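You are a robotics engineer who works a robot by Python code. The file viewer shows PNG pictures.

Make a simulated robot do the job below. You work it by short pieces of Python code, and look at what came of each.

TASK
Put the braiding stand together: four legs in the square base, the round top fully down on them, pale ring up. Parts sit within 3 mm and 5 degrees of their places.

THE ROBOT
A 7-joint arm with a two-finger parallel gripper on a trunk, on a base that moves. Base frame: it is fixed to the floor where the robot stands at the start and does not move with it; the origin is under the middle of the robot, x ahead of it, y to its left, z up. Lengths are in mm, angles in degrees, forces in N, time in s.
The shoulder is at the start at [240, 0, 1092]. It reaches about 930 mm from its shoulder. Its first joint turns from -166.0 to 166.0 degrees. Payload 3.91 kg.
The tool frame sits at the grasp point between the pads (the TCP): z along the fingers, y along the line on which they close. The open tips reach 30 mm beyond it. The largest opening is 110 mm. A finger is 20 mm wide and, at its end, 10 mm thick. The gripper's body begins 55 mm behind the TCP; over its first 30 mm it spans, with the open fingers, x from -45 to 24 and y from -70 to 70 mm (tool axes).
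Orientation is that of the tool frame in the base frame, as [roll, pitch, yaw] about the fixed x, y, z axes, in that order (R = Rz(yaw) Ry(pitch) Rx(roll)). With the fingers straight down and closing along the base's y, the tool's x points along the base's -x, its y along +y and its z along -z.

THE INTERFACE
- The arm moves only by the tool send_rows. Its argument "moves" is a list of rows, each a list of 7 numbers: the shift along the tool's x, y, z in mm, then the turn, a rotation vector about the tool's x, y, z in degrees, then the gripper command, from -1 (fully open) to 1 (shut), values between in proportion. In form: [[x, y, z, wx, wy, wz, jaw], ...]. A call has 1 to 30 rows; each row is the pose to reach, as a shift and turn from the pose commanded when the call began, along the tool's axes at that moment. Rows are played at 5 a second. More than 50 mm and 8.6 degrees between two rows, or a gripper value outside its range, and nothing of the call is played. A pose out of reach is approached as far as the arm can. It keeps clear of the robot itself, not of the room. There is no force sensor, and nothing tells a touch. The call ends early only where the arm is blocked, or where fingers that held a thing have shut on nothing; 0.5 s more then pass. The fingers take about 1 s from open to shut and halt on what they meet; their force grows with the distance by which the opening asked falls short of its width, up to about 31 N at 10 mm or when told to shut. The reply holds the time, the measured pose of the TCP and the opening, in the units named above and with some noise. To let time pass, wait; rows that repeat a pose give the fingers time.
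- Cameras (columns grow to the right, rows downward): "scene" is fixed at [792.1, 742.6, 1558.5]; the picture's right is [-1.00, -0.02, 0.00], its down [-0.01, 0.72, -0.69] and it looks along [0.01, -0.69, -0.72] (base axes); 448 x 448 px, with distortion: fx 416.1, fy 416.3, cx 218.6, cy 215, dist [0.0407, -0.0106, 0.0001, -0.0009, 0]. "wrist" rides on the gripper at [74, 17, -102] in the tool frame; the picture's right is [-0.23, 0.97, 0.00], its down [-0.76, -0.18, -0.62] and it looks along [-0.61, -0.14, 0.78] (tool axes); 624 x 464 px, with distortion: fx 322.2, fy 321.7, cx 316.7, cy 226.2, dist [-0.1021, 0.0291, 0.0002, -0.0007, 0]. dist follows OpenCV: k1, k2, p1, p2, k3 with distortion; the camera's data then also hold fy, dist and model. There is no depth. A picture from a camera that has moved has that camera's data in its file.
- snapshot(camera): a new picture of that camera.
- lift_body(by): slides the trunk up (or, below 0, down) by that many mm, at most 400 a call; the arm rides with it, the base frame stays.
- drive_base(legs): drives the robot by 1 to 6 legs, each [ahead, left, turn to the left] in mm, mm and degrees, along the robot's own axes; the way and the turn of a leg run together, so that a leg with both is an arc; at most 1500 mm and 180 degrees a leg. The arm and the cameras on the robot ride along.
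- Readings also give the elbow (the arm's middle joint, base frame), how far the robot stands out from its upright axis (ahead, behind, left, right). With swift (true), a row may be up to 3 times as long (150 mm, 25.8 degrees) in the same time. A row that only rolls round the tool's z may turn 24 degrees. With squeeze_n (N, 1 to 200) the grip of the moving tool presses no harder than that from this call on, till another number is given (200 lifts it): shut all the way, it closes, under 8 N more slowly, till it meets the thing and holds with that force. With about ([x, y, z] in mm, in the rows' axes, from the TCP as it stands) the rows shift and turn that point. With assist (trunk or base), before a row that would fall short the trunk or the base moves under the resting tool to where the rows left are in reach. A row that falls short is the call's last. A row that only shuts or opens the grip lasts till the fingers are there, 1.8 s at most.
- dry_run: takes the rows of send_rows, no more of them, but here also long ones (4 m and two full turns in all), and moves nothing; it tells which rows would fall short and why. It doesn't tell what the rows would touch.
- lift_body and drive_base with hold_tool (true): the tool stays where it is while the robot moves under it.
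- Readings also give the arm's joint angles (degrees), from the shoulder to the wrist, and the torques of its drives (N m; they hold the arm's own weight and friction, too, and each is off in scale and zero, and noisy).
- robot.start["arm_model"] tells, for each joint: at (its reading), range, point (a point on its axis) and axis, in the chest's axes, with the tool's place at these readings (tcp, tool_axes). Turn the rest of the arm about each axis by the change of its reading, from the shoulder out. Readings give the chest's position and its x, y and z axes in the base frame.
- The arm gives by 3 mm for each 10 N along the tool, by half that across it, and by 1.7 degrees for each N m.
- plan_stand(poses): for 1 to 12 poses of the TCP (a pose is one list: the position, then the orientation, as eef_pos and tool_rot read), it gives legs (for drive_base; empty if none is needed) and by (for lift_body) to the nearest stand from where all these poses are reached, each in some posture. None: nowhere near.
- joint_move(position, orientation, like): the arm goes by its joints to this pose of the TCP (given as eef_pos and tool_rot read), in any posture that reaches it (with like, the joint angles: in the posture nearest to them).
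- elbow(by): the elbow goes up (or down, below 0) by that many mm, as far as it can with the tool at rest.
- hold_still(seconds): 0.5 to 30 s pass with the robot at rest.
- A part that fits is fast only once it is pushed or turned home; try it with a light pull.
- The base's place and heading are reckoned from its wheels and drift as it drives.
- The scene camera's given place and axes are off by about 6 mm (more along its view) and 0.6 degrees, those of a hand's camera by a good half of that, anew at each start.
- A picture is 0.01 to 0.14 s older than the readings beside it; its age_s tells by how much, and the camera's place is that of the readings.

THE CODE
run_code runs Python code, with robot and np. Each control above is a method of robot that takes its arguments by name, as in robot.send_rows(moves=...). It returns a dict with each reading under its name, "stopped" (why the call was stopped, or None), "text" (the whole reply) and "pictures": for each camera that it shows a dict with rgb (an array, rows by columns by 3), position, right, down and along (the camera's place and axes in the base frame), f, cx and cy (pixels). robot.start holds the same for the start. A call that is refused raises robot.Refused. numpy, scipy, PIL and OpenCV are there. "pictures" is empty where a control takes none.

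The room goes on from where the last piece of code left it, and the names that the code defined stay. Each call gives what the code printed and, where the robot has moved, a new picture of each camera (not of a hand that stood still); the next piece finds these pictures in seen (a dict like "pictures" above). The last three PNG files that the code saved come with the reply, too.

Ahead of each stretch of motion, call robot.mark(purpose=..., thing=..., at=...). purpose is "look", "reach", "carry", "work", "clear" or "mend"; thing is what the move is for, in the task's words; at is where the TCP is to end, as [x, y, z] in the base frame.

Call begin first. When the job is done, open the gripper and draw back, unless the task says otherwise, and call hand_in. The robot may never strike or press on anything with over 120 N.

Request:
begin()

```text
The code runs in /workdir/runs/start0.
clock: 0.0
eef_pos: [503.0, 322.8, 1001.7]
tool_rot: [-180.0, 0.0, 179.9]
width: 110.0
joint angles: [-107.9, 88.5, 71.0, 117.8, -97.8, -107.5, -10.9]
joint torques: [-0.18, 11.23, -11.3, -0.19, 0.07, -0.02, -0.02]
elbow: [161.1, 354.0, 1093.5]
trunk travel left (down, up): [-607.0, 75.0]
robot x, y, heading: [2.5, -1.2, 0.2]
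stands out: [548.0, 340.0, 413.0, 340.0]
chest position: [139.1, -0.5, 1092.1]
chest axes: [[1.0, 0.0, 0.0], [0.0, 1.0, 0.0], [0.0, 0.0, 1.0]]
at 0 s; pictures: scene, wrist
```

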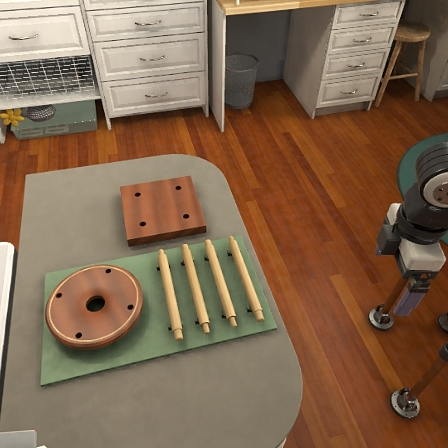

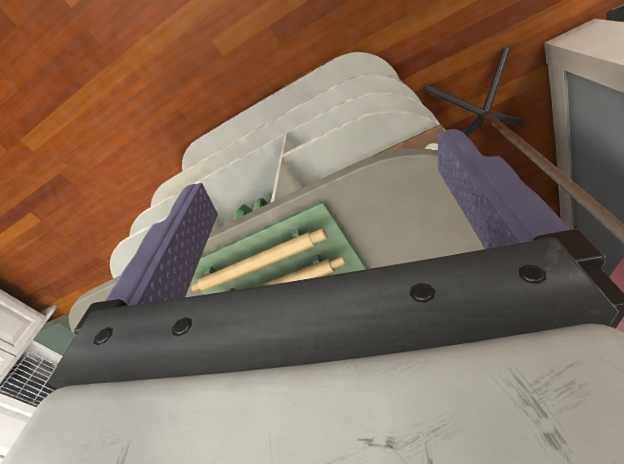

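```python
import cv2, json
from PIL import Image
s=robot.start
for k,v in s.items():
    if k!='pictures': print(k, v)
for c,p in s['pictures'].items():
    print(c,{k:v for k,v in p.items() if k!='rgb'})
im=s['pictures']['scene']['rgb']
Image.fromarray(im[150:400,20:300]).resize((1120,1000),Image.BICUBIC).save('a.png')
Image.fromarray(s['pictures']['wrist']['rgb']).resize((1248,928),Image.BICUBIC).save('b.png')
```

```text
stopped None
text clock: 0.0
eef_pos: [503.0, 322.8, 1001.7]
tool_rot: [-180.0, 0.0, 179.9]
width: 110.0
joint angles: [-107.9, 88.5, 71.0, 117.8, -97.8, -107.5, -10.9]
joint torques: [-0.18, 11.23, -11.3, -0.19, 0.07, -0.02, -0.02]
elbow: [161.1, 354.0, 1093.5]
trunk travel left (down, up): [-607.0, 75.0]
robot x, y, heading: [2.5, -1.2, 0.2]
stands out: [548.0, 340.0, 413.0, 340.0]
chest position: [139.1, -0.5, 1092.1]
chest axes: [[1.0, 0.0, 0.0], [0.0, 1.0, 0.0], [0.0, 0.0, 1.0]]
clock 0.0
eef_pos [503.0, 322.8, 1001.7]
tool_rot [-180.0, 0.0, 179.9]
width 110.0
joint angles [-107.9, 88.5, 71.0, 117.8, -97.8, -107.5, -10.9]
joint torques [-0.18, 11.23, -11.3, -0.19, 0.07, -0.02, -0.02]
elbow [161.1, 354.0, 1093.5]
trunk travel left (down, up) [-607.0, 75.0]
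robot x, y, heading [2.5, -1.2, 0.2]
stands out [548.0, 340.0, 413.0, 340.0]
chest position [139.1, -0.5, 1092.1]
chest axes [[1.0, 0.0, 0.0], [0.0, 1.0, 0.0], [0.0, 0.0, 1.0]]
arm_model {'at': [-107.89, 88.5, 70.96, 117.81, -97.77, -107.51, -10.87], 'range': [[-164.0, 164.0], [-66.0, 124.0], [-147.0, 147.0], [2.0, 147.0], [-164.0, 164.0], [-115.0, 115.0], [-172.0, 172.0]], 'point': [[100.0, 0.0, 100.0], [100.0, 0.0, 0.0], [66.8, 102.7, -2.8], [21.1, 353.0, 2.1], [134.2, 366.9, 41.3], [363.4, 322.9, 114.9], [363.4, 322.9, 44.9]], 'axis': [[0.0, 0.0, -1.0], [0.9516, 0.3072, 0.0], [-0.3071, 0.9513, -0.0263], [0.3182, 0.0766, -0.9449], [0.9366, -0.1798, 0.3008], [-0.1886, -0.9821, 0.0], [0.0, 0.0, -1.0]], 'slides': [False, False, False, False, False, False, False], 'tcp': [363.4, 322.9, -90.1], 'tool_axes': [[-1.0, -0.0001, 0.0], [-0.0001, 1.0, 0.0], [0.0, 0.0, -1.0]]}
scene {'position': array([ 792.1,  742.6, 1558.5]), 'right': array([-0.9998, -0.0188,  0.    ]), 'down': array([-0.0136,  0.7203, -0.6935]), 'along': array([ 0.0131, -0.6934, -0.7205]), 'f': 416.1, 'cx': 218.6, 'cy': 215.0, 'fy': 416.3, 'dist': array([ 0.0407, -0.0106,  0.0001, -0.0009,  0.    ]), 'model': 'radial', 'age_s': 0.052}
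wrist {'position': array([ 428.9,  339.7, 1103.3]), 'right': array([2.274e-01, 9.738e-01, 6.000e-04]), 'down': array([ 0.7624, -0.1784,  0.622 ]), 'along': array([ 0.6058, -0.141 , -0.783 ]), 'f': 322.2, 'cx': 316.7, 'cy': 226.2, 'fy': 321.7, 'dist': array([-0.1021,  0.0291,  0.0002, -0.0007,  0.    ]), 'model': 'radial', 'age_s': 0.03}
at 0 s; pictures: a.png, b.png
```

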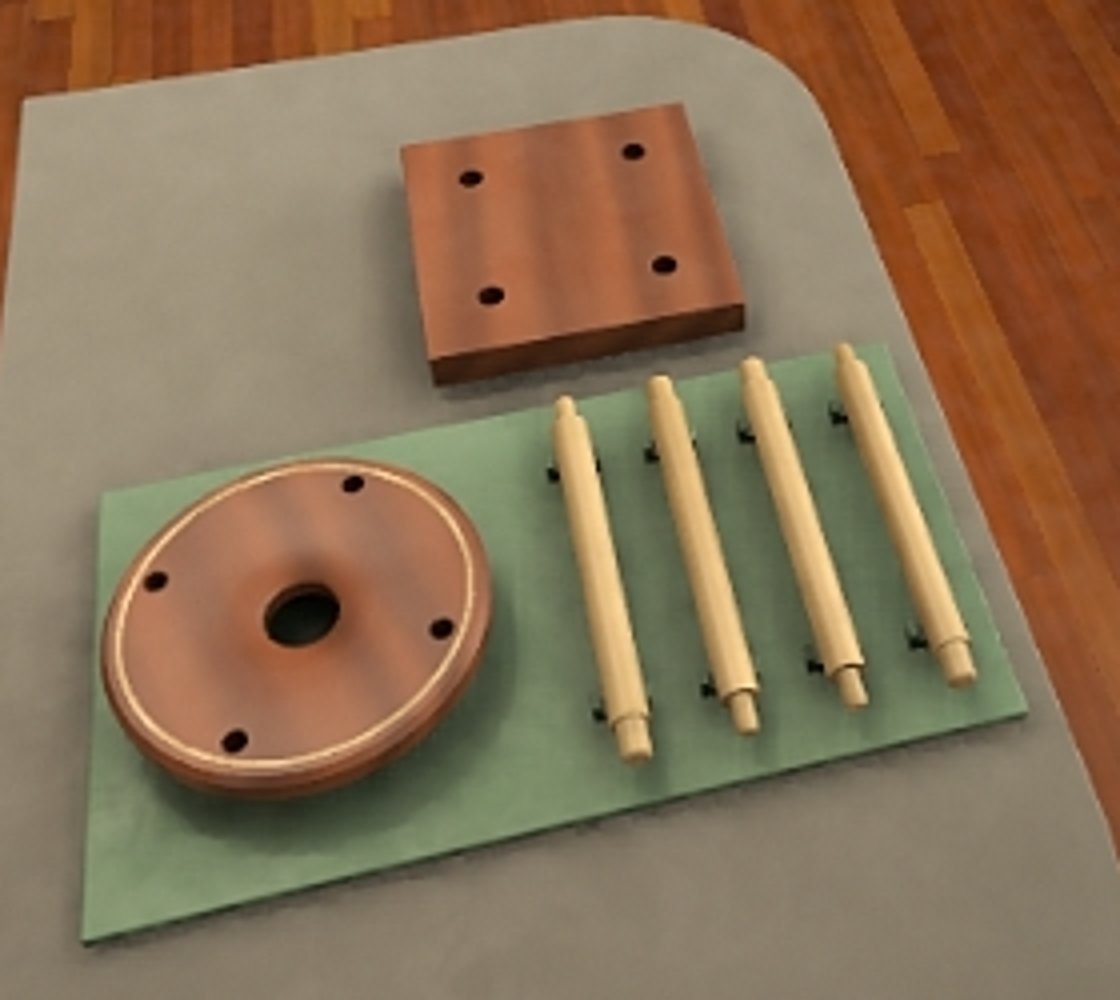

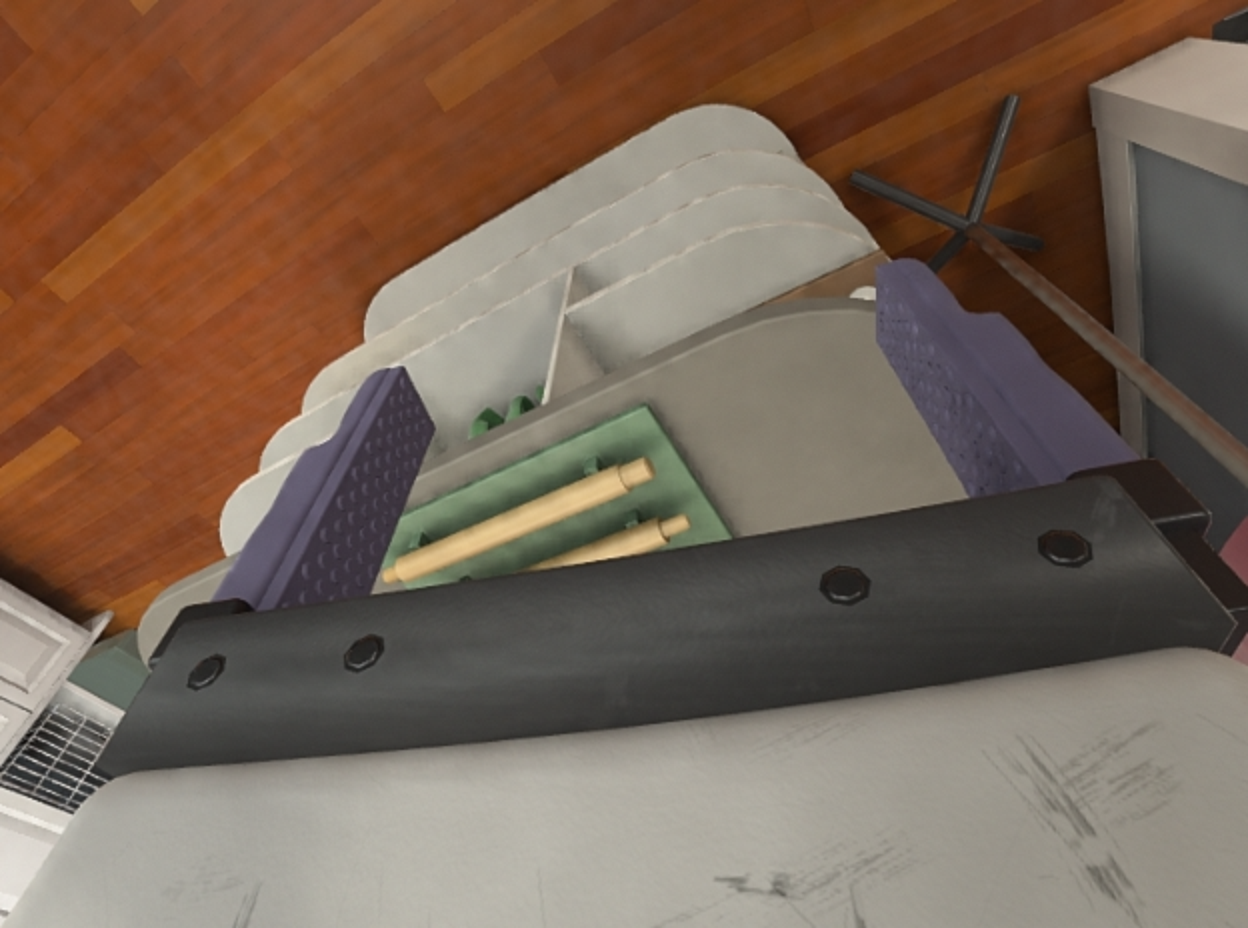

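```python
from scipy.spatial.transform import Rotation as Rot, Slerp
from scipy.optimize import least_squares
np.set_printoptions(precision=2,suppress=True,linewidth=150)
def Kof(p): return np.array([[p['f'],0,p['cx']],[0,p.get('fy',p['f']),p['cy']],[0,0,1.]])
def Rof(p):
    M=np.array([p['right'],p['down'],p['along']],float)
    u,_,vt=np.linalg.svd(M); return u@vt
def ray(p,uv):
    uv=np.array(uv,float).reshape(-1,1,2)
    n=cv2.undistortPointsIter(uv,Kof(p),np.array(p['dist'],float),None,None,(3,50,1e-9)).reshape(-1,2)
    d=np.c_[n,np.ones(len(n))]@Rof(p)
    return d/np.linalg.norm(d,axis=1)[:,None]
def proj(p,X):
    X=np.array(X,float).reshape(-1,3)
    c=(X-p['position'])@Rof(p).T
    return cv2.projectPoints(c,np.zeros(3),np.zeros(3),Kof(p),np.array(p['dist'],float))[0].reshape(-1,2)
def onz(p,uv,z):
    d=ray(p,uv); t=(z-p['position'][2])/d[:,2]
    return p['position']+d*t[:,None]
def tri(obs):
    A=np.zeros((3,3));b=np.zeros(3);L=[]
    for p,uv in obs:
        d=ray(p,uv)[0];M=np.eye(3)-np.outer(d,d);A+=M;b+=M@p['position'];L.append((M,p['position']))
    X=np.linalg.solve(A,b)
    return X,[round(float(np.linalg.norm(M@(X-o))),2) for M,o in L]
def snap(cam,n=6):
    ps=[]
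    for i in range(n):
        r=robot.snapshot(camera=cam); ps.append(r['pictures'][cam])
    p=dict(ps[-1]); p['rgb']=np.mean([q['rgb'].astype(float) for q in ps],0)
    for k in ('position','right','down','along'): p[k]=np.mean([q[k] for q in ps],0)
    p['r']={k:v for k,v in r.items() if k!='pictures'}
    return p
def crop(p,x0,y0,x1,y1,sc,name,pts=None,grid=10,gam=1.0):
    im=np.clip(p['rgb'],0,255)[y0:y1,x0:x1]
    im=(255*(im/255.)**gam).astype(np.float32)
    im=np.clip(cv2.resize(im,None,fx=sc,fy=sc,interpolation=cv2.INTER_CUBIC),0,255).astype(np.uint8)
    if grid:
        for x in range((x0//grid+1)*grid,x1,grid):
            X=int((x-x0+.5)*sc); cv2.line(im,(X,0),(X,8),(0,255,255),1); cv2.putText(im,str(x),(X-12,20),0,.38,(0,255,255),1)
        for y in range((y0//grid+1)*grid,y1,grid):
            Y=int((y-y0+.5)*sc); cv2.line(im,(0,Y),(8,Y),(0,255,255),1); cv2.putText(im,str(y),(10,Y+4),0,.38,(0,255,255),1)
    if pts is not None:
        for u,v in pts:
            if abs(u)<5000 and abs(v)<5000: cv2.circle(im,(int(round((u-x0+.5)*sc-.5)),int(round((v-y0+.5)*sc-.5))),1,(0,255,255),-1)
    if name: Image.fromarray(im).save(name)
    return im
S0=snap('scene',10); W0=snap('wrist',10)
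print(S0['r'])
crop(S0,150,225,280,350,8,'a.png'); crop(W0,180,190,380,310,6,'b.png'); crop(S0,35,255,155,370,9,'c.png')
```

```text
{'stopped': None, 'text': 'taken', 'taken': ''}
at 0 s; pictures: a.png, b.png, c.png
```

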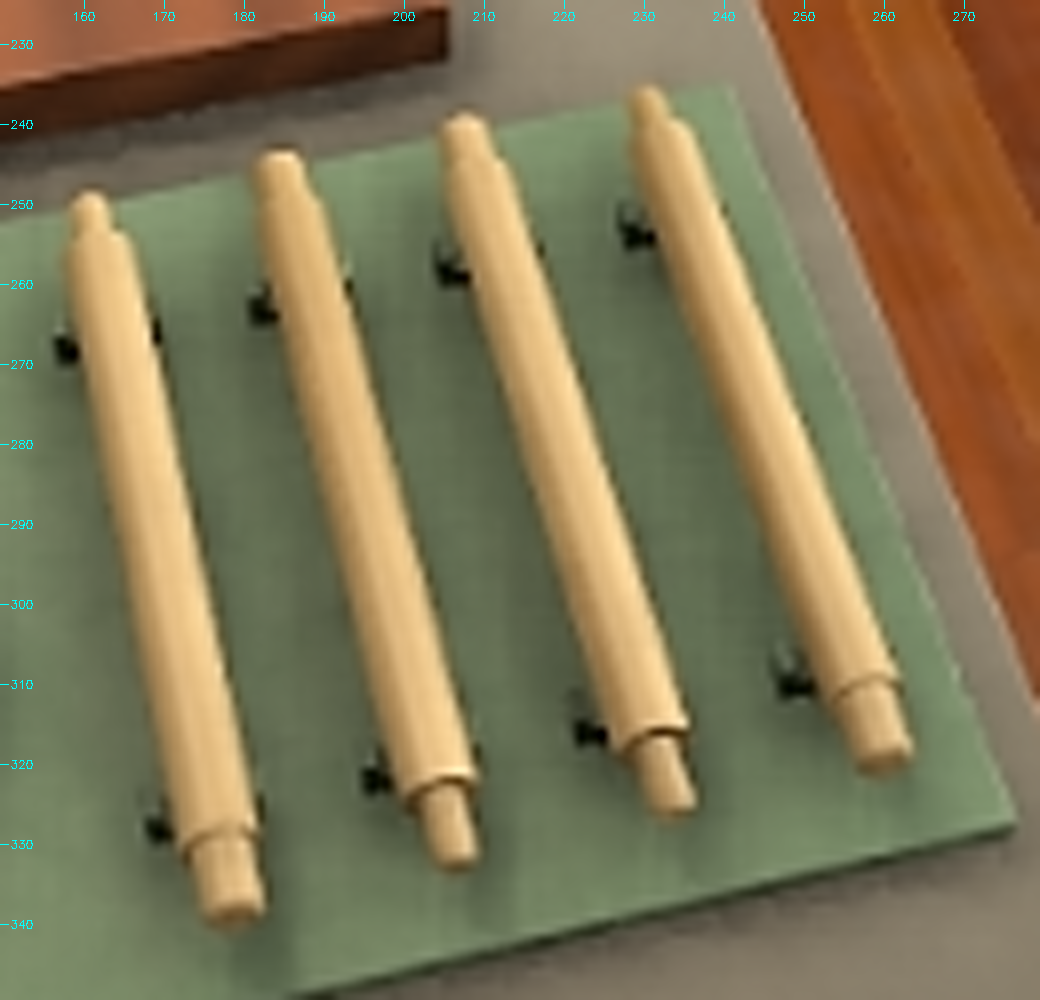

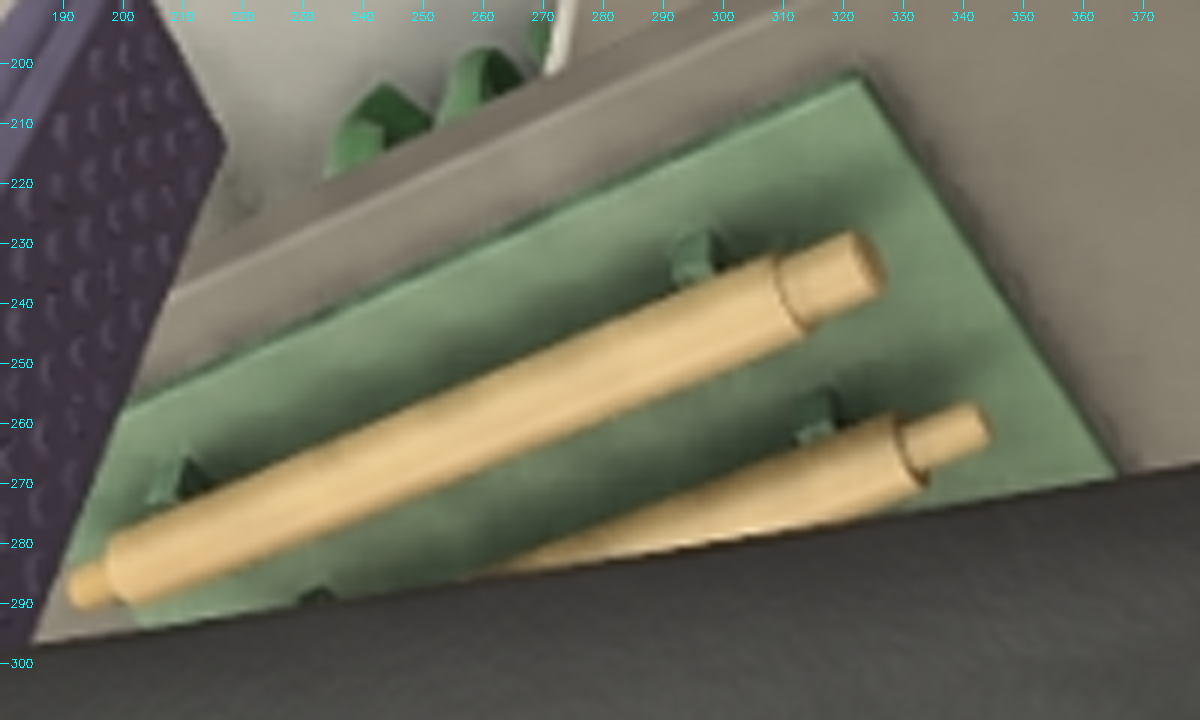

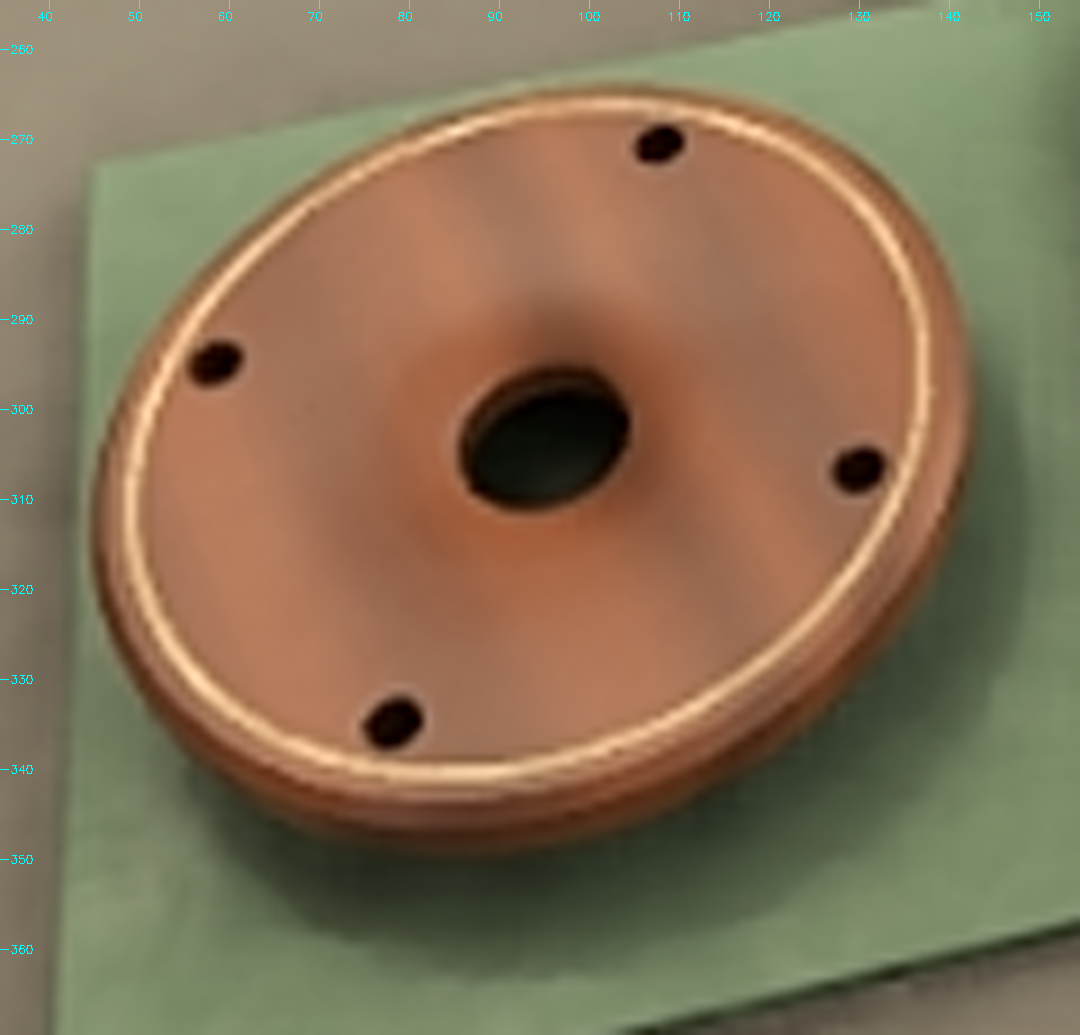

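```python
print('mat corner',tri([(S0,(276.5,327)),(W0,(322.5,202))]))
print('leg4 thick end',tri([(S0,(260,318.7)),(W0,(324.3,232.8))]))
print('leg4 thin end',tri([(S0,(230.3,236.8)),(W0,(192,287.5))]))
print('leg3 thin end',tri([(S0,(233.8,325)),(W0,(342.8,259.8))]))
def blob(p,uv,rad,lo=None):
    g=p['rgb'][...,0].astype(float)
    u,v=int(round(uv[0])),int(round(uv[1]))
    w=g[v-rad:v+rad+1,u-rad:u+rad+1]
    bg=np.median(np.r_[w[0],w[-1],w[:,0],w[:,-1]]); mn=w.min()
    a=np.clip((bg*0.92-w)/(bg*0.92-mn),0,1)
    yy,xx=np.mgrid[v-rad:v+rad+1,u-rad:u+rad+1]
    return np.array([(a*xx).sum()/a.sum(),(a*yy).sum()/a.sum()]),a.sum()
bh=[blob(S0,x,5) for x in [(137.3,194),(178,187.5),(185.7,215.8),(142.3,223.5)]]
th=[blob(S0,x,4) for x in [(107.8,270.5),(130,306.7),(78.3,335),(58.5,295)]]
print(bh,th)
crop(S0,110,165,220,255,9,'a.png')
for z in (760,780,800,820,840):
    B=onz(S0,[b[0] for b in bh],z);T=onz(S0,[b[0] for b in th],z)
    print(z,B[:,:2].tolist(),np.linalg.norm(B-np.roll(B,1,0),axis=1));print(T[:,:2].tolist(),np.linalg.norm(T-np.roll(T,1,0),axis=1))
```

```text
mat corner (array([674.13, 289.26, 737.27]), [2.21, 2.21])
leg4 thick end (array([711.01, 282.99, 758.99]), [2.61, 2.61])
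leg4 thin end (array([775.42,  47.96, 757.53]), [0.09, 0.09])
leg3 thin end (array([767.45, 299.17, 759.95]), [2.27, 2.27])
[(array([137.25, 194.15]), np.float64(15.706639949582277)), (array([177.83, 187.5 ]), np.float64(15.55280156473431)), (array([185.63, 215.87]), np.float64(19.46379283609862)), (array([142.22, 223.6 ]), np.float64(20.46408557563739))] [(array([107.83, 270.56]), np.float64(16.6087257318286)), (array([129.98, 306.75]), np.float64(21.296000505066452)), (array([ 78.33, 334.95]), np.float64(25.55434844272991)), (array([ 58.57, 294.89]), np.float64(19.32465923172243))]
760 [[1035.218765858925, -102.40740832327049], [924.4865793676022, -132.1464048817229], [894.1154413207163, -21.047908000034795], [1005.0672136731378, 8.952977662251897]] [115.37 114.66 115.18 114.94]
[[1063.5744940845714, 160.2822915423618], [995.2883650055392, 256.4692610990561], [1090.5299937599425, 324.32583528231316], [1159.1600502969256, 228.3522776065788]] [117.35 117.96 116.94 117.99]
780 [[1029.129379112302, -81.24253898517998], [921.1706976051074, -110.23666399551814], [891.5602643308424, -1.9208470607727577], [999.733031740185, 27.32860752669137]] [112.48 111.78 112.29 112.06]
[[1056.7748824606622, 174.86758167279731], [990.1991135338914, 268.6453597565625], [1083.0552287315159, 334.8023328331632], [1149.9663107779043, 241.23262131085994]] [114.41 115.01 114.01 115.03]
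800 [[1023.0399923656792, -60.07766964708924], [917.8548158426127, -88.3269231093135], [889.0050873409684, 17.206213878489166], [994.3988498072323, 45.70423739113096]] [109.59 108.91 109.41 109.18]
[[1049.9752708367532, 189.45287180323282], [985.1098620622436, 280.82145841406896], [1075.580463703089, 345.2788303840132], [1140.772571258883, 254.11296501514096]] [111.47 112.05 111.08 112.08]
820 [[1016.9506056190561, -38.9128003089985], [914.538934080118, -66.41718222310874], [886.4499103510946, 36.33327481775109], [989.0646678742796, 64.07986725557043]] [106.7  106.04 106.52 106.3 ]
[[1043.175659212844, 204.03816193366833], [980.0206105905958, 292.9975570715754], [1068.105698674662, 355.7553279348632], [1131.5788317398617, 266.993308719422]] [108.53 109.1  108.16 109.12]
840 [[1010.861218872433, -17.747930970907873], [911.2230523176232, -44.507441336904094], [883.8947333612207, 55.46033575701313], [983.7304859413268, 82.45549712000991]] [103.81 103.17 103.64 103.42]
[[1036.3760475889349, 218.62345206410384], [974.931359118948, 305.1736557290818], [1060.6309336462352, 366.2318254857132], [1122.3850922208403, 279.8736524237031]] [105.59 106.14 105.23 106.17]
at 0 s; pictures: a.png
```

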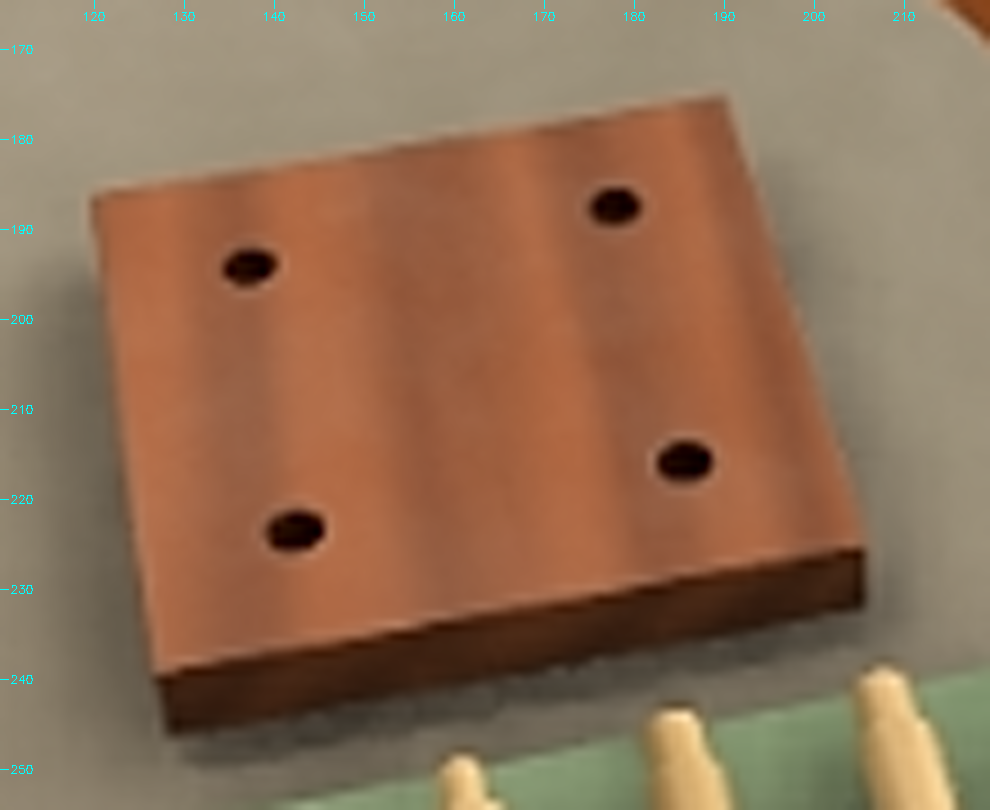

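```python
def Rt(rot): return Rot.from_euler('xyz',rot,degrees=True).as_matrix()
R0=Rt(s['tool_rot']);P0=np.array(s['eef_pos'])
pts=[[0,0,0],[74,17,-102]]+[[x,y,z] for x in(-45,24) for y in(-70,70) for z in(-55,-85)]+[[x,y,30] for x in (-10,10) for y in (-55,55)]+[[0,0,-205]]
uv=proj(S0,P0+np.array(pts)@R0.T);print(np.c_[pts,uv])
im=crop(S0,350,130,448,340,5,'a.png',uv,gam=.6)
crop(S0,340,270,448,448,5,'b.png',gam=.7)
print(onz(S0,[(380,317),(405,403),(420,170)],0))
print('table edge',onz(S0,[(300,370),(270,295),(225,180),(180,154),(26,174),(285,440)],734))
```

```text
[[   0.      0.      0.    399.27  268.4 ]
 [  74.     17.   -102.    477.86  236.22]
 [ -45.    -70.    -55.    370.3   214.07]
 [ -45.    -70.    -85.    375.2   201.17]
 [ -45.     70.    -55.    393.22  284.27]
 [ -45.     70.    -85.    399.75  271.81]
 [  24.    -70.    -55.    412.4   214.69]
 [  24.    -70.    -85.    418.7   201.75]
 [  24.     70.    -55.    442.46  285.36]
 [  24.     70.    -85.    450.92  272.88]
 [ -10.    -55.     30.    379.6   253.44]
 [ -10.     55.     30.    396.91  307.39]
 [  10.    -55.     30.    390.97  253.65]
 [  10.     55.     30.    409.63  307.7 ]
 [   0.      0.   -205.    449.42  172.61]]
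[[  134.06  -178.44     0.  ]
 [  133.25   166.01     0.  ]
 [ -331.06 -1138.09     0.  ]]
table edge [[ 634.76  379.21  734.  ]
 [ 683.08  203.98  734.  ]
 [ 790.64 -196.52  734.  ]
 [ 935.5  -319.1   734.  ]
 [1389.23 -211.1   734.  ]
 [ 677.08  507.22  734.  ]]
at 0 s; pictures: a.png, b.png
```

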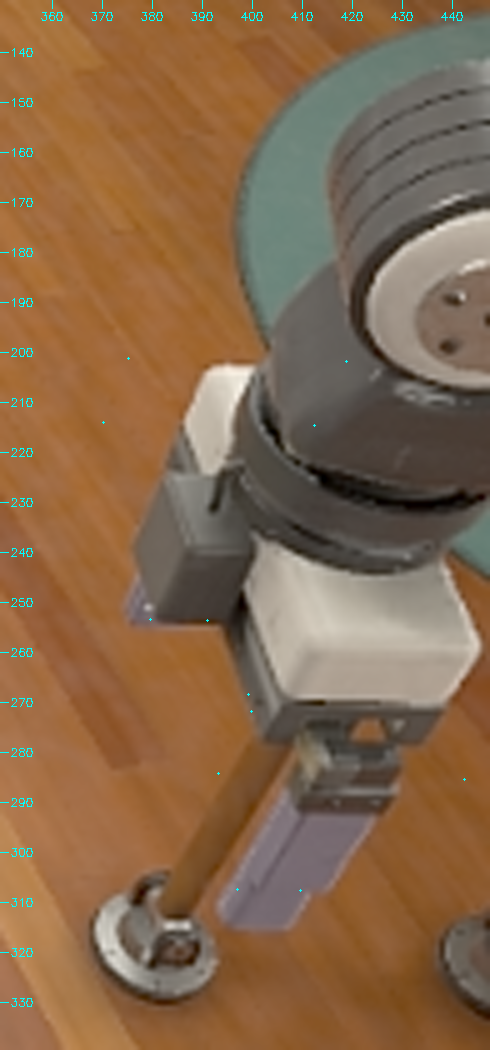

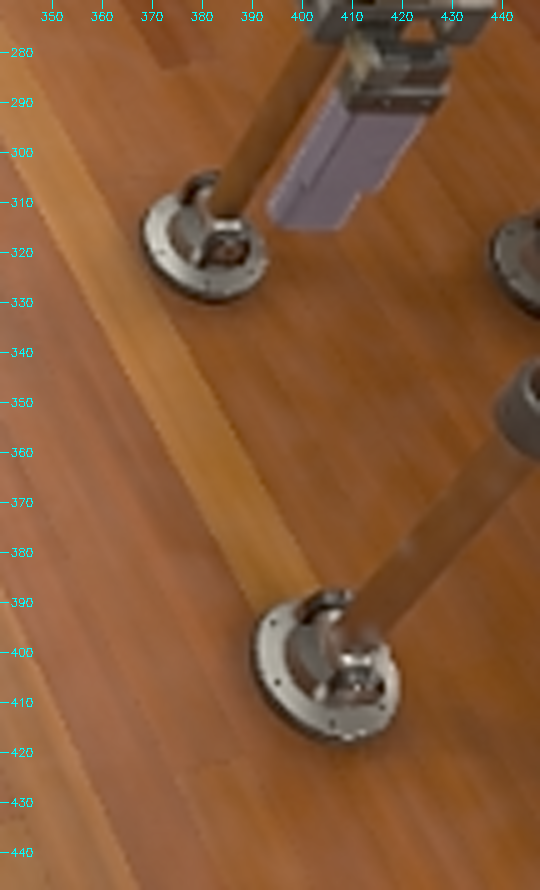

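```python
AM=s['arm_model']; qa=np.array(AM['at']); QR=np.array(AM['range'])
def fk(q):
    R=np.eye(3);t=np.zeros(3);el=None
    for i in range(7):
        a=np.array(AM['axis'][i]);a/=np.linalg.norm(a);p=np.array(AM['point'][i])
        if i==3: el=R@p+t
        Ri=Rot.from_rotvec(a*np.radians(q[i]-qa[i])).as_matrix()
        t=R@(p-Ri@p)+t;R=R@Ri
    return R@np.array(AM['tcp'])+t,R@np.array(AM['tool_axes']).T,el
def ik(P,R,q0,chest):
    def f(q):
        p,r,_=fk(q)
        return np.r_[p+chest-P,200*Rot.from_matrix(r@R.T).as_rotvec(),0.02*(q-q0)]
    o=least_squares(f,np.clip(q0,QR[:,0]+.01,QR[:,1]-.01),bounds=(QR[:,0],QR[:,1]),max_nfev=30)
    return o.x,np.linalg.norm(o.fun[:6])
UP=np.array([0,0,1.])
def hv(deg): return np.array([np.cos(np.radians(deg)),np.sin(np.radians(deg)),0])
A=np.radians(36)
def Rpick(d):
    z=-UP*np.cos(A)+d*np.sin(A); x=d*np.cos(A)+UP*np.sin(A); return np.c_[x,np.cross(z,x),z]
def Rins(h):
    z=h*np.cos(A)-UP*np.sin(A); x=-UP*np.cos(A)-h*np.sin(A); return np.c_[x,np.cross(z,x),z]
def Rdown(xdeg):
    x=hv(xdeg);z=-UP;return np.c_[x,np.cross(z,x),z]
n=hv(15.2);u=hv(105.2)
E=onz(S0,[(260,318.7),(230.3,236.8),(207.5,240.5),(233.8,325),(184.3,245.2),(206.6,331.5),(179,338.2),(160.7,250)],758.5).reshape(4,2,3)
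print(E,np.linalg.norm(E[:,0]-E[:,1],axis=1))
H=onz(S0,[b[0] for b in bh],762);print(H)
def interp(P0,R0,P1,R1,k):
    rv=Rot.from_matrix(R1@R0.T).as_rotvec()
    return [(P0+(P1-P0)*t,Rot.from_rotvec(rv*t).as_matrix()@R0) for t in np.arange(1,k+1)/k]
def simulate(dx,dy,dz,order):
    ch=np.array([139.5+dx,dy,1092+dz]);q=qa.copy();P=P0+[dx,dy,dz];R=R0
    seq=[]
    for li,hi in order:
        d=E[li,0]-E[li,1];d/=np.linalg.norm(d);Rp=Rpick(d);g=E[li,0]-68*d-15*Rp[:,2]
        seq+=[('pick%d'%li,g,Rp),('ins%d'%hi,H[hi]+UP*60-12*n,Rins(n))]
    seq+=[('top',np.array([1020,220,790.]),Rdown(125)),('top2',np.array([906,-76,1020.]),Rdown(105))]
    for nm,P1,R1 in seq:
        mx=0;st=0
        for p,r in interp(P,R,P1,R1,10):
            q1,e=ik(p,r,q,ch);mx=max(mx,e);st=max(st,abs(q1-q).max());q=q1
        P,R=P1,R1;print(nm,q.round(),round(mx,1),round(st),(fk(q)[2]+ch).round())
for a in [(170,0,0),(170,-60,0)]:
    print(a);simulate(*a,[(0,0),(1,3),(2,1),(3,2)])
```

```text
[[[711.83 279.92 758.5 ]
  [775.44  48.92 758.5 ]]

 [[832.89  62.31 758.5 ]
  [768.19 295.94 758.5 ]]

 [[890.12  78.7  758.5 ]
  [825.32 311.99 758.5 ]]

 [[881.85 328.02 758.5 ]
  [947.08  95.06 758.5 ]]] [239.6  242.42 242.12 241.92]
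[[1034.61 -100.29  762.  ]
 [ 924.15 -129.96  762.  ]
 [ 893.86  -19.14  762.  ]
 [1004.53   10.79  762.  ]]
(170, 0, 0)
pick0 [ -75.   87.  115.  125.  -60. -105.   21.] 0.0 5 [ 533.  339. 1061.]
ins0 [-37.  56.  86. 104.  -5. -86. -73.] 0.0 11 [669. 154. 892.]
pick1 [ -78.   24.   53.  109.  -63. -115. -111.] 0.0 8 [472. 158. 773.]
ins3 [-58.  56.  92. 114.  -8. -80. -68.] 0.0 6 [597. 232. 888.]
pick2 [ -69.   33.   50.   97.  -66. -109. -110.] 0.0 6 [510. 192. 802.]
ins1 [ -41.   58.   98.  121.   -4. -100.  -85.] 0.0 7 [663. 171. 898.]
pick3 [-57.  88. 111.  88. -65. -96.  39.] 0.0 13 [ 632.  284. 1068.]
ins2 [-67.  50. 104. 133.   1. -92. -70.] 0.0 13 [545. 237. 855.]
top [-51.  79.  89.  61. -80. -86.  44.] 0.0 13 [ 661.  251. 1026.]
top2 [ -41.   95.   75.   99.  -98. -104.   15.] 0.0 8 [ 703.  208. 1132.]
(170, -60, 0)
pick0 [ -81.   89.  115.  121.  -57. -101.   30.] 0.0 5 [ 495.  291. 1069.]
ins0 [-46.  52.  85. 107.  -5. -82. -66.] 0.0 11 [633. 124. 875.]
pick1 [ -79.   30.   51.  102.  -66. -115. -105.] 0.0 8 [473. 130. 791.]
ins3 [-66.  53.  90. 114.  -9. -75. -59.] 0.0 6 [557. 188. 874.]
pick2 [ -71.   38.   49.   89.  -69. -109. -104.] 0.0 6 [512. 158. 823.]
ins1 [-53.  55. 100. 126.  -2. -95. -78.] 0.0 7 [614. 152. 882.]
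pick3 [-61.  88. 112.  84. -64. -92.  46.] 0.0 13 [ 614.  238. 1069.]
ins2 [-80.  47. 104. 134.  -1. -84. -60.] 0.0 14 [487. 190. 842.]
top [-51.  80.  87.  52. -80. -86.  54.] 0.0 15 [ 661.  192. 1029.]
top2 [ -48.   95.   74.  101.  -98. -105.   21.] 0.0 10 [ 674.  184. 1130.]
at 0 s; pictures: none, as the robot has not moved
```

```python
LOG=[]
def show(r):
    LOG.append({k:v for k,v in r.items() if k!='pictures'})
    print('stopped:',r['stopped'],'|',{k:r[k] for k in ('clock','eef_pos','tool_rot','width','joint angles','joint torques','elbow','robot x, y, heading','chest position') if k in r})
robot.mark(purpose='reach',thing='the first leg',at=[673,303,1002])
r=robot.drive_base(legs=[[170,-20,0]]);show(r);print(r['text'])
W1=snap('wrist',10);S1=snap('scene',4)
print({k:v for k,v in W1.items() if k!='rgb'})
for i in range(4):
    q=robot.snapshot(camera='wrist')['pictures']['wrist'];print(q['position'],q['along'].tolist())
crop(W1,100,60,500,330,3,'a.png',grid=20)
```

```text
stopped: None | {'clock': 1.8, 'eef_pos': [674.2, 302.9, 1002.4], 'tool_rot': [-180.0, 0.0, 179.9], 'width': 110.0, 'joint angles': [-107.9, 88.5, 71.0, 117.8, -97.8, -107.5, -10.9], 'joint torques': [-0.07, 10.79, -10.79, -0.11, -0.03, -0.03, 0.01], 'elbow': [331.1, 331.8, 1093.1], 'robot x, y, heading': [168.7, -18.8, -0.0], 'chest position': [308.9, -20.6, 1091.6]}
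clock: 1.8
eef_pos: [674.2, 302.9, 1002.4]
tool_rot: [-180.0, 0.0, 179.9]
width: 110.0
joint angles: [-107.9, 88.5, 71.0, 117.8, -97.8, -107.5, -10.9]
joint torques: [-0.07, 10.79, -10.79, -0.11, -0.03, -0.03, 0.01]
elbow: [331.1, 331.8, 1093.1]
trunk travel left (down, up): [-607.0, 75.0]
robot x, y, heading: [168.7, -18.8, -0.0]
stands out: [549.0, 340.0, 413.0, 340.0]
chest position: [308.9, -20.6, 1091.6]
chest axes: [[1.0, -0.0003, -0.0003], [0.0003, 1.0, -0.0001], [0.0003, 0.0001, 1.0]]
{'position': array([ 599.4,  320.1, 1104.5]), 'right': array([0.23, 0.97, 0.  ]), 'down': array([ 0.76, -0.18,  0.62]), 'along': array([ 0.61, -0.14, -0.78]), 'f': 322.2, 'cx': 316.7, 'cy': 226.2, 'fy': 321.7, 'dist': array([-0.1 ,  0.03,  0.  , -0.  ,  0.  ]), 'model': 'radial', 'age_s': 0.03, 'r': {'stopped': None, 'text': 'taken', 'taken': ''}}
[ 599.4  320.1 1104.5] [0.6068, -0.1413, -0.7821]
[ 599.4  320.1 1104.5] [0.6068, -0.1413, -0.7821]
[ 599.4  320.1 1104.5] [0.6068, -0.1413, -0.7821]
[ 599.4  320.1 1104.5] [0.6068, -0.1413, -0.7821]
at 2 s; pictures: scene, wrist, a.png
```

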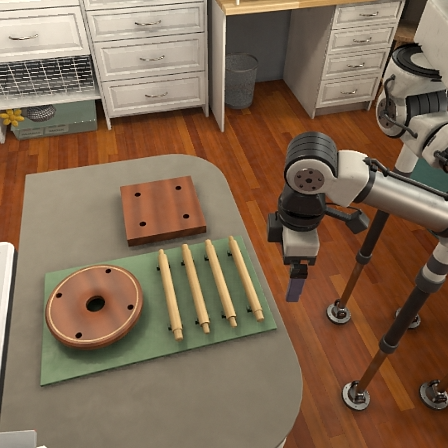

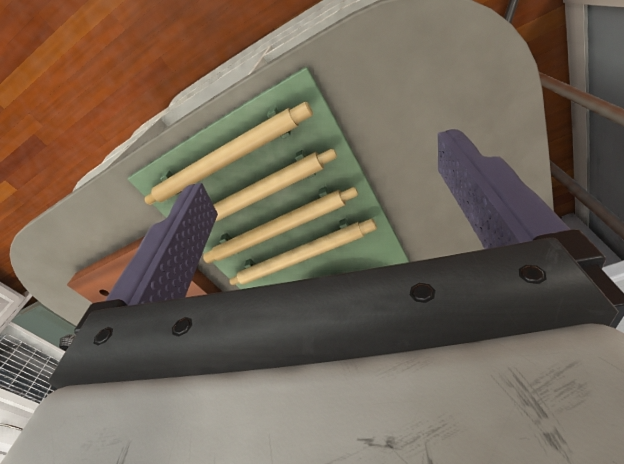

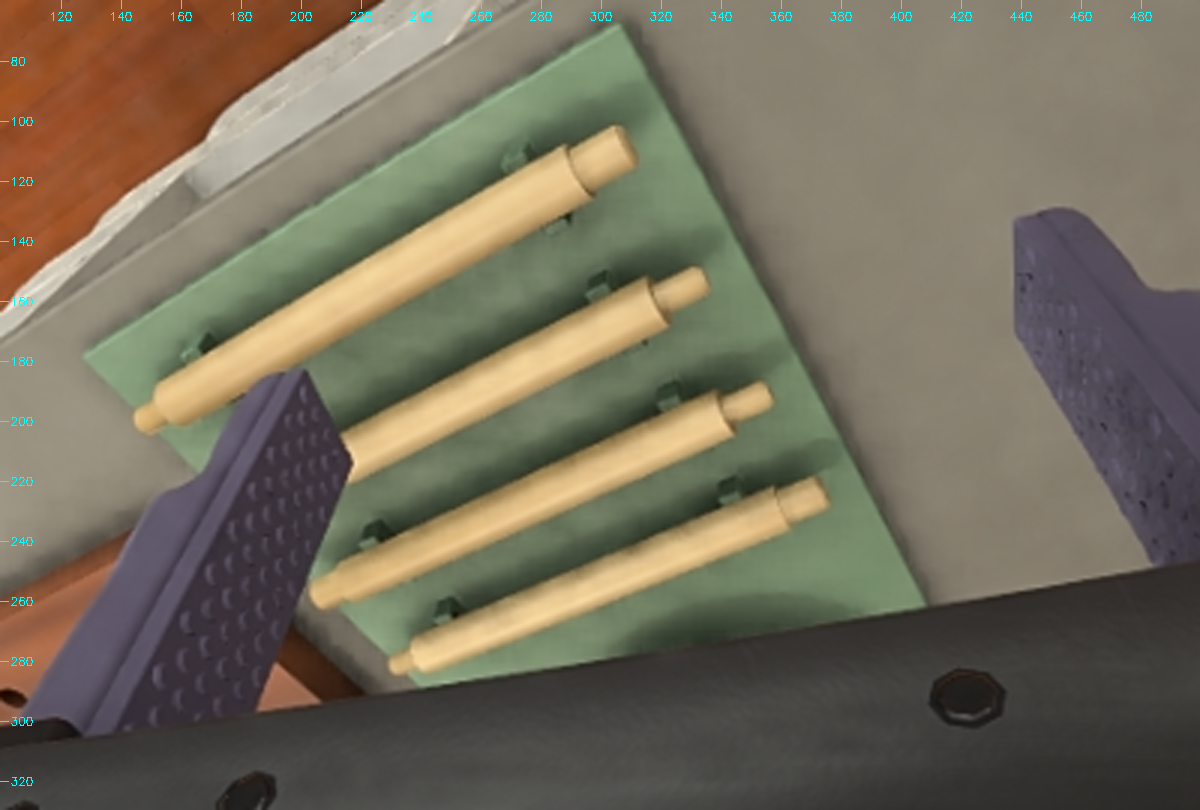

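```python
print(W0['position'],W0['along'].tolist(),seen['wrist']['position'],seen['wrist']['along'].tolist())
crop(S1,255,120,385,310,5,'a.png',gam=.6)
class St: pass
C=St(); C.P=np.array([673.5,302.9,1002.3]); C.R=Rt([180,0,179.97]); C.j=-1.
def jaw(w): return float(np.clip(1-2*w/110,-1,1))
from scipy.interpolate import PchipInterpolator
def plan(wps,v=32,w=6.5,P=None,R=None,j=None,ease=True):
    # wps: list of (P,R,jaw); smooth path through them
    P=C.P if P is None else P;R=C.R if R is None else R;j=C.j if j is None else j
    Ps=np.array([P]+[x[0] for x in wps],float);Rs=Rot.from_matrix([R]+[x[1] for x in wps]);js=[j]+[x[2] for x in wps]
    c=[max(np.linalg.norm(Ps[i+1]-Ps[i])/v,np.degrees((Rs[i+1]*Rs[i].inv()).magnitude())/w,1e-3) for i in range(len(wps))]
    T=np.r_[0,np.cumsum(c)];N=int(np.ceil(T[-1]+(1.5 if ease else 0)))
    sp=np.ones(N)
    if ease and N>=2: sp[0]=sp[-1]=.45
    if ease and N>=4: sp[1]=sp[-2]=.8
    t=np.clip(np.cumsum(sp)/sp.sum()*T[-1],0,T[-1])
    return list(zip(PchipInterpolator(T,Ps)(t),Slerp(T,Rs)(t).as_matrix(),np.interp(t,T,js)))
def torows(path):
    return [[*map(float,C.R.T@(p-C.P)),*map(float,Rot.from_matrix(C.R.T@r).as_rotvec(degrees=True)),float(j)] for p,r,j in path]
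def err(r):
    return np.array(r['eef_pos'])-C.P,Rot.from_matrix(Rt(r['tool_rot'])@C.R.T).as_rotvec(degrees=True)
def run(path,**kw):
    for i in range(0,len(path),30):
        part=path[i:i+30]
        r=robot.send_rows(moves=torows(part),**kw)
        C.P,C.R,C.j=part[-1][0].copy(),part[-1][1].copy(),part[-1][2]
        C.last=r
        if r['stopped']: print(r['text']);break
    show(r);print('cmd',C.P,'meas-cmd',*err(r));LOG[-1]['cmd']=(C.P.copy(),C.R.copy())
    return r
def dry(path):
    r=robot.dry_run(moves=torows(path));print(r['text']);return r
d=E[0,0]-E[0,1];d/=np.linalg.norm(d);Rp=Rpick(d);g=E[0,0]-68*d-15*Rp[:,2]
pre=g-70*Rp[:,2]+UP*45
pth=plan([(pre,Rp,jaw(50))]);print(len(pth),g,pre)
dry(pth)
dry([(pre,Rp,0),(g,Rp,0),(g+UP*60,Rp,0),(H[0]+UP*110-12*n,Rins(n),0),(H[0]+UP*50-12*n,Rins(n),0)]);
```

```text
[ 428.9  339.7 1103.3] [0.6058000000000001, -0.141, -0.7830000000000001] [ 599.4  320.1 1104.5] [0.6068, -0.1413, -0.7821]
15 [732.23 205.86 770.64] [743.15 166.19 872.27]
every row is in reach
every row is in reach
at 2 s; pictures: scene, wrist, a.png
```

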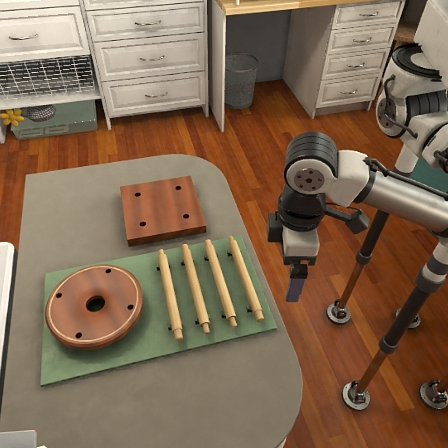

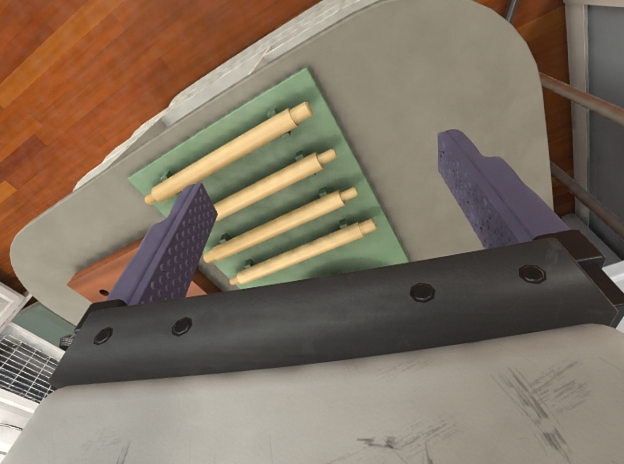

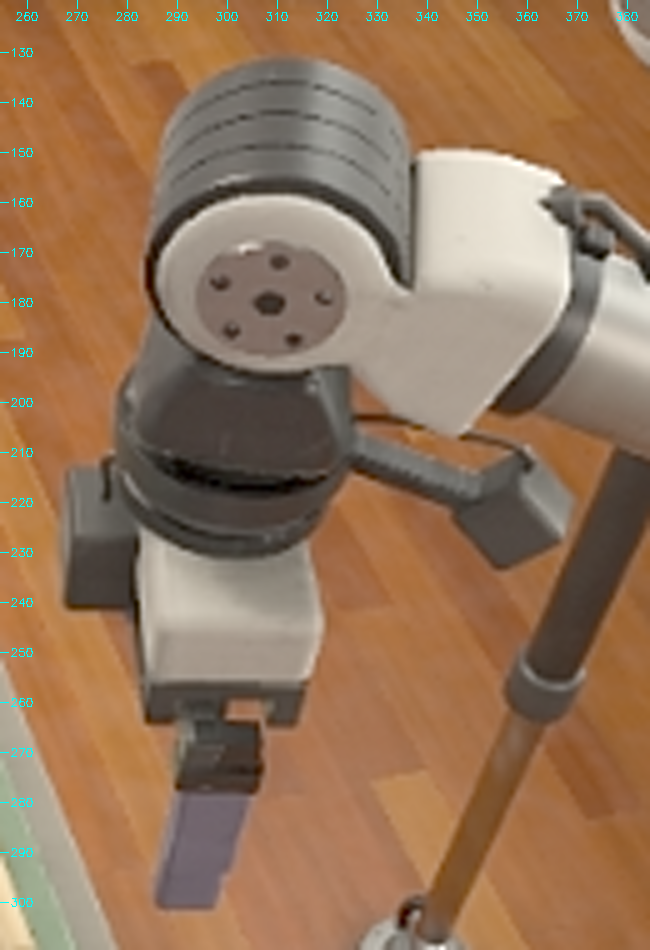

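```python
V={}
def look(name,n=6,scene=True):
    p=snap('wrist',n);p['cmd']=(C.P.copy(),C.R.copy());p['meas']=(np.array(C.last['eef_pos']),Rt(C.last['tool_rot']));p['width']=C.last['width']
    V[name]=p
    if scene: V['s'+name]=snap('scene',n)
    print('cam in cmd tool',C.R.T@(p['position']-C.P),(Rof(p)@C.R)[2].round(4).tolist())
    return p
robot.mark(purpose='reach',thing='the first leg',at=g.tolist())
r=run(pth);p=look('p0')
crop(p,0,0,624,330,2,'a.png',proj(p,E.reshape(-1,3)),grid=40)
```

```text
stopped: None | {'clock': 5.2, 'eef_pos': [743.4, 165.7, 872.8], 'tool_rot': [-180.0, -36.0, 105.5], 'width': 51.9, 'joint angles': [-71.3, 105.2, 107.2, 128.5, -80.0, -101.2, 18.7], 'joint torques': [0.19, 10.83, -9.7, -0.22, 0.22, -0.54, 0.04], 'elbow': [554.4, 299.8, 1174.7], 'robot x, y, heading': [169.2, -18.9, -0.0], 'chest position': [309.1, -20.7, 1091.5]}
cmd [743.15 166.19 872.27] meas-cmd [ 0.25 -0.49  0.53] [-0.  -0.   0.1]
cam in cmd tool [  74.36   17.99 -101.76] [-0.6085, -0.1419, 0.7807]
at 5 s; pictures: scene, wrist, a.png
```

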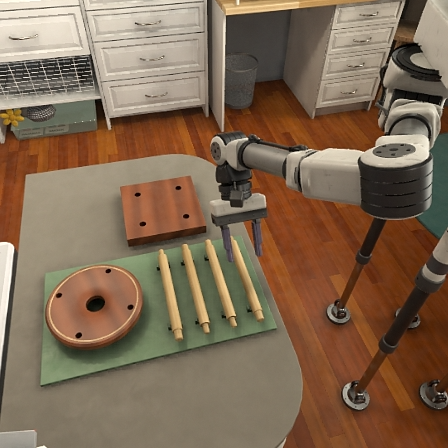

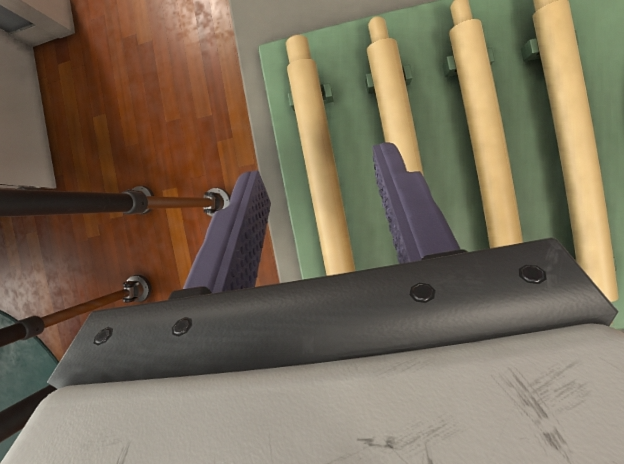

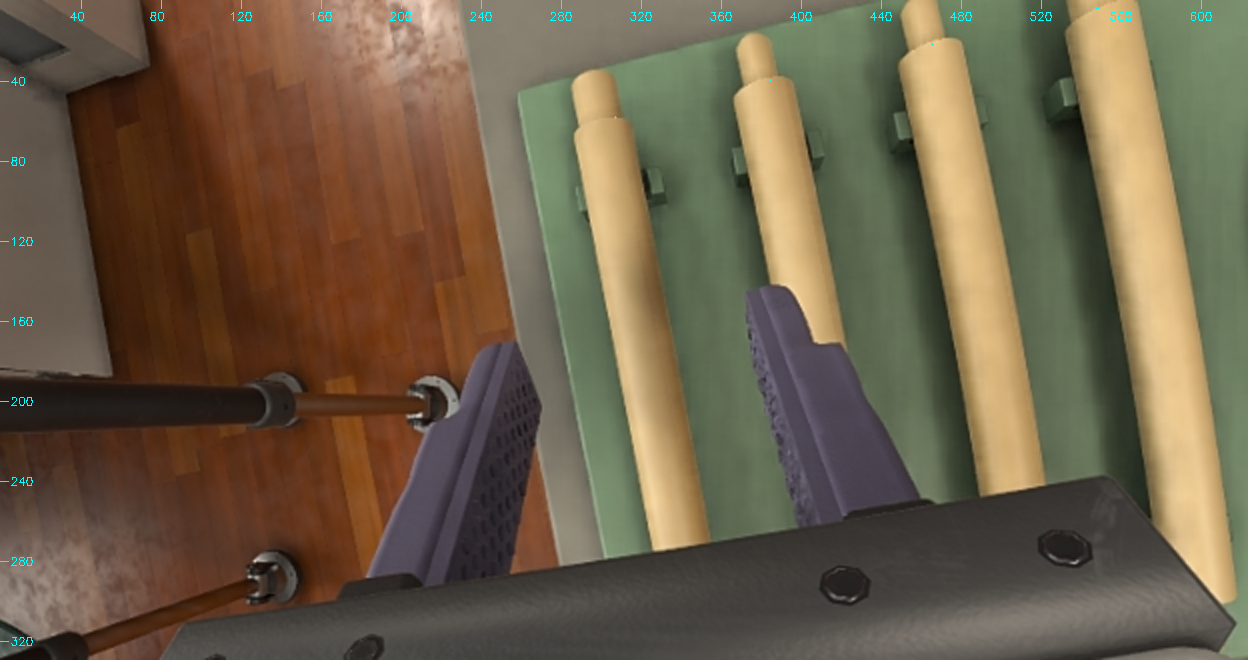

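```python
from scipy.ndimage import map_coordinates, gaussian_filter1d
V['S0']=S0;V['W0']=W0;V['W1']=W1
print(tri([(W0,(324.3,232.8)),(W1,(308.5,107.5)),(V['p0'],(296.5,40))]))
print(tri([(W0,(322.5,202)),(W1,(306.5,67)),(V['p0'],(258.5,45.5))]))
print(tri([(W0,(192,287.5)),(W1,(147,200))]))
a=np.hstack([crop(W1,175,170,235,230,8,None),crop(W1,425,120,485,180,8,None)])
b=np.hstack([crop(V['p0'],225,160,285,220,8,None),crop(V['p0'],360,130,420,190,8,None)])
Image.fromarray(np.vstack([a,b])).save('a.png')
a=np.hstack([crop(W1,x-20,y-20,x+20,y+20,7,None,gam=.6) for x,y in [(103,335),(182,326),(422,292),(532,273)]])
Image.fromarray(a).save('b.png')
a=np.hstack([crop(W1,260,90,350,180,7,None),crop(V['p0'],250,20,340,110,7,None)])
Image.fromarray(a).save('c.png')
```

```text
(array([703.84, 287.61, 767.6 ]), [1.73, 0.61, 1.79])
(array([668.02, 293.66, 746.84]), [1.98, 0.8, 1.69])
(array([772.17,  50.84, 760.72]), [0.23, 0.23])
at 5 s; pictures: a.png, b.png, c.png
```

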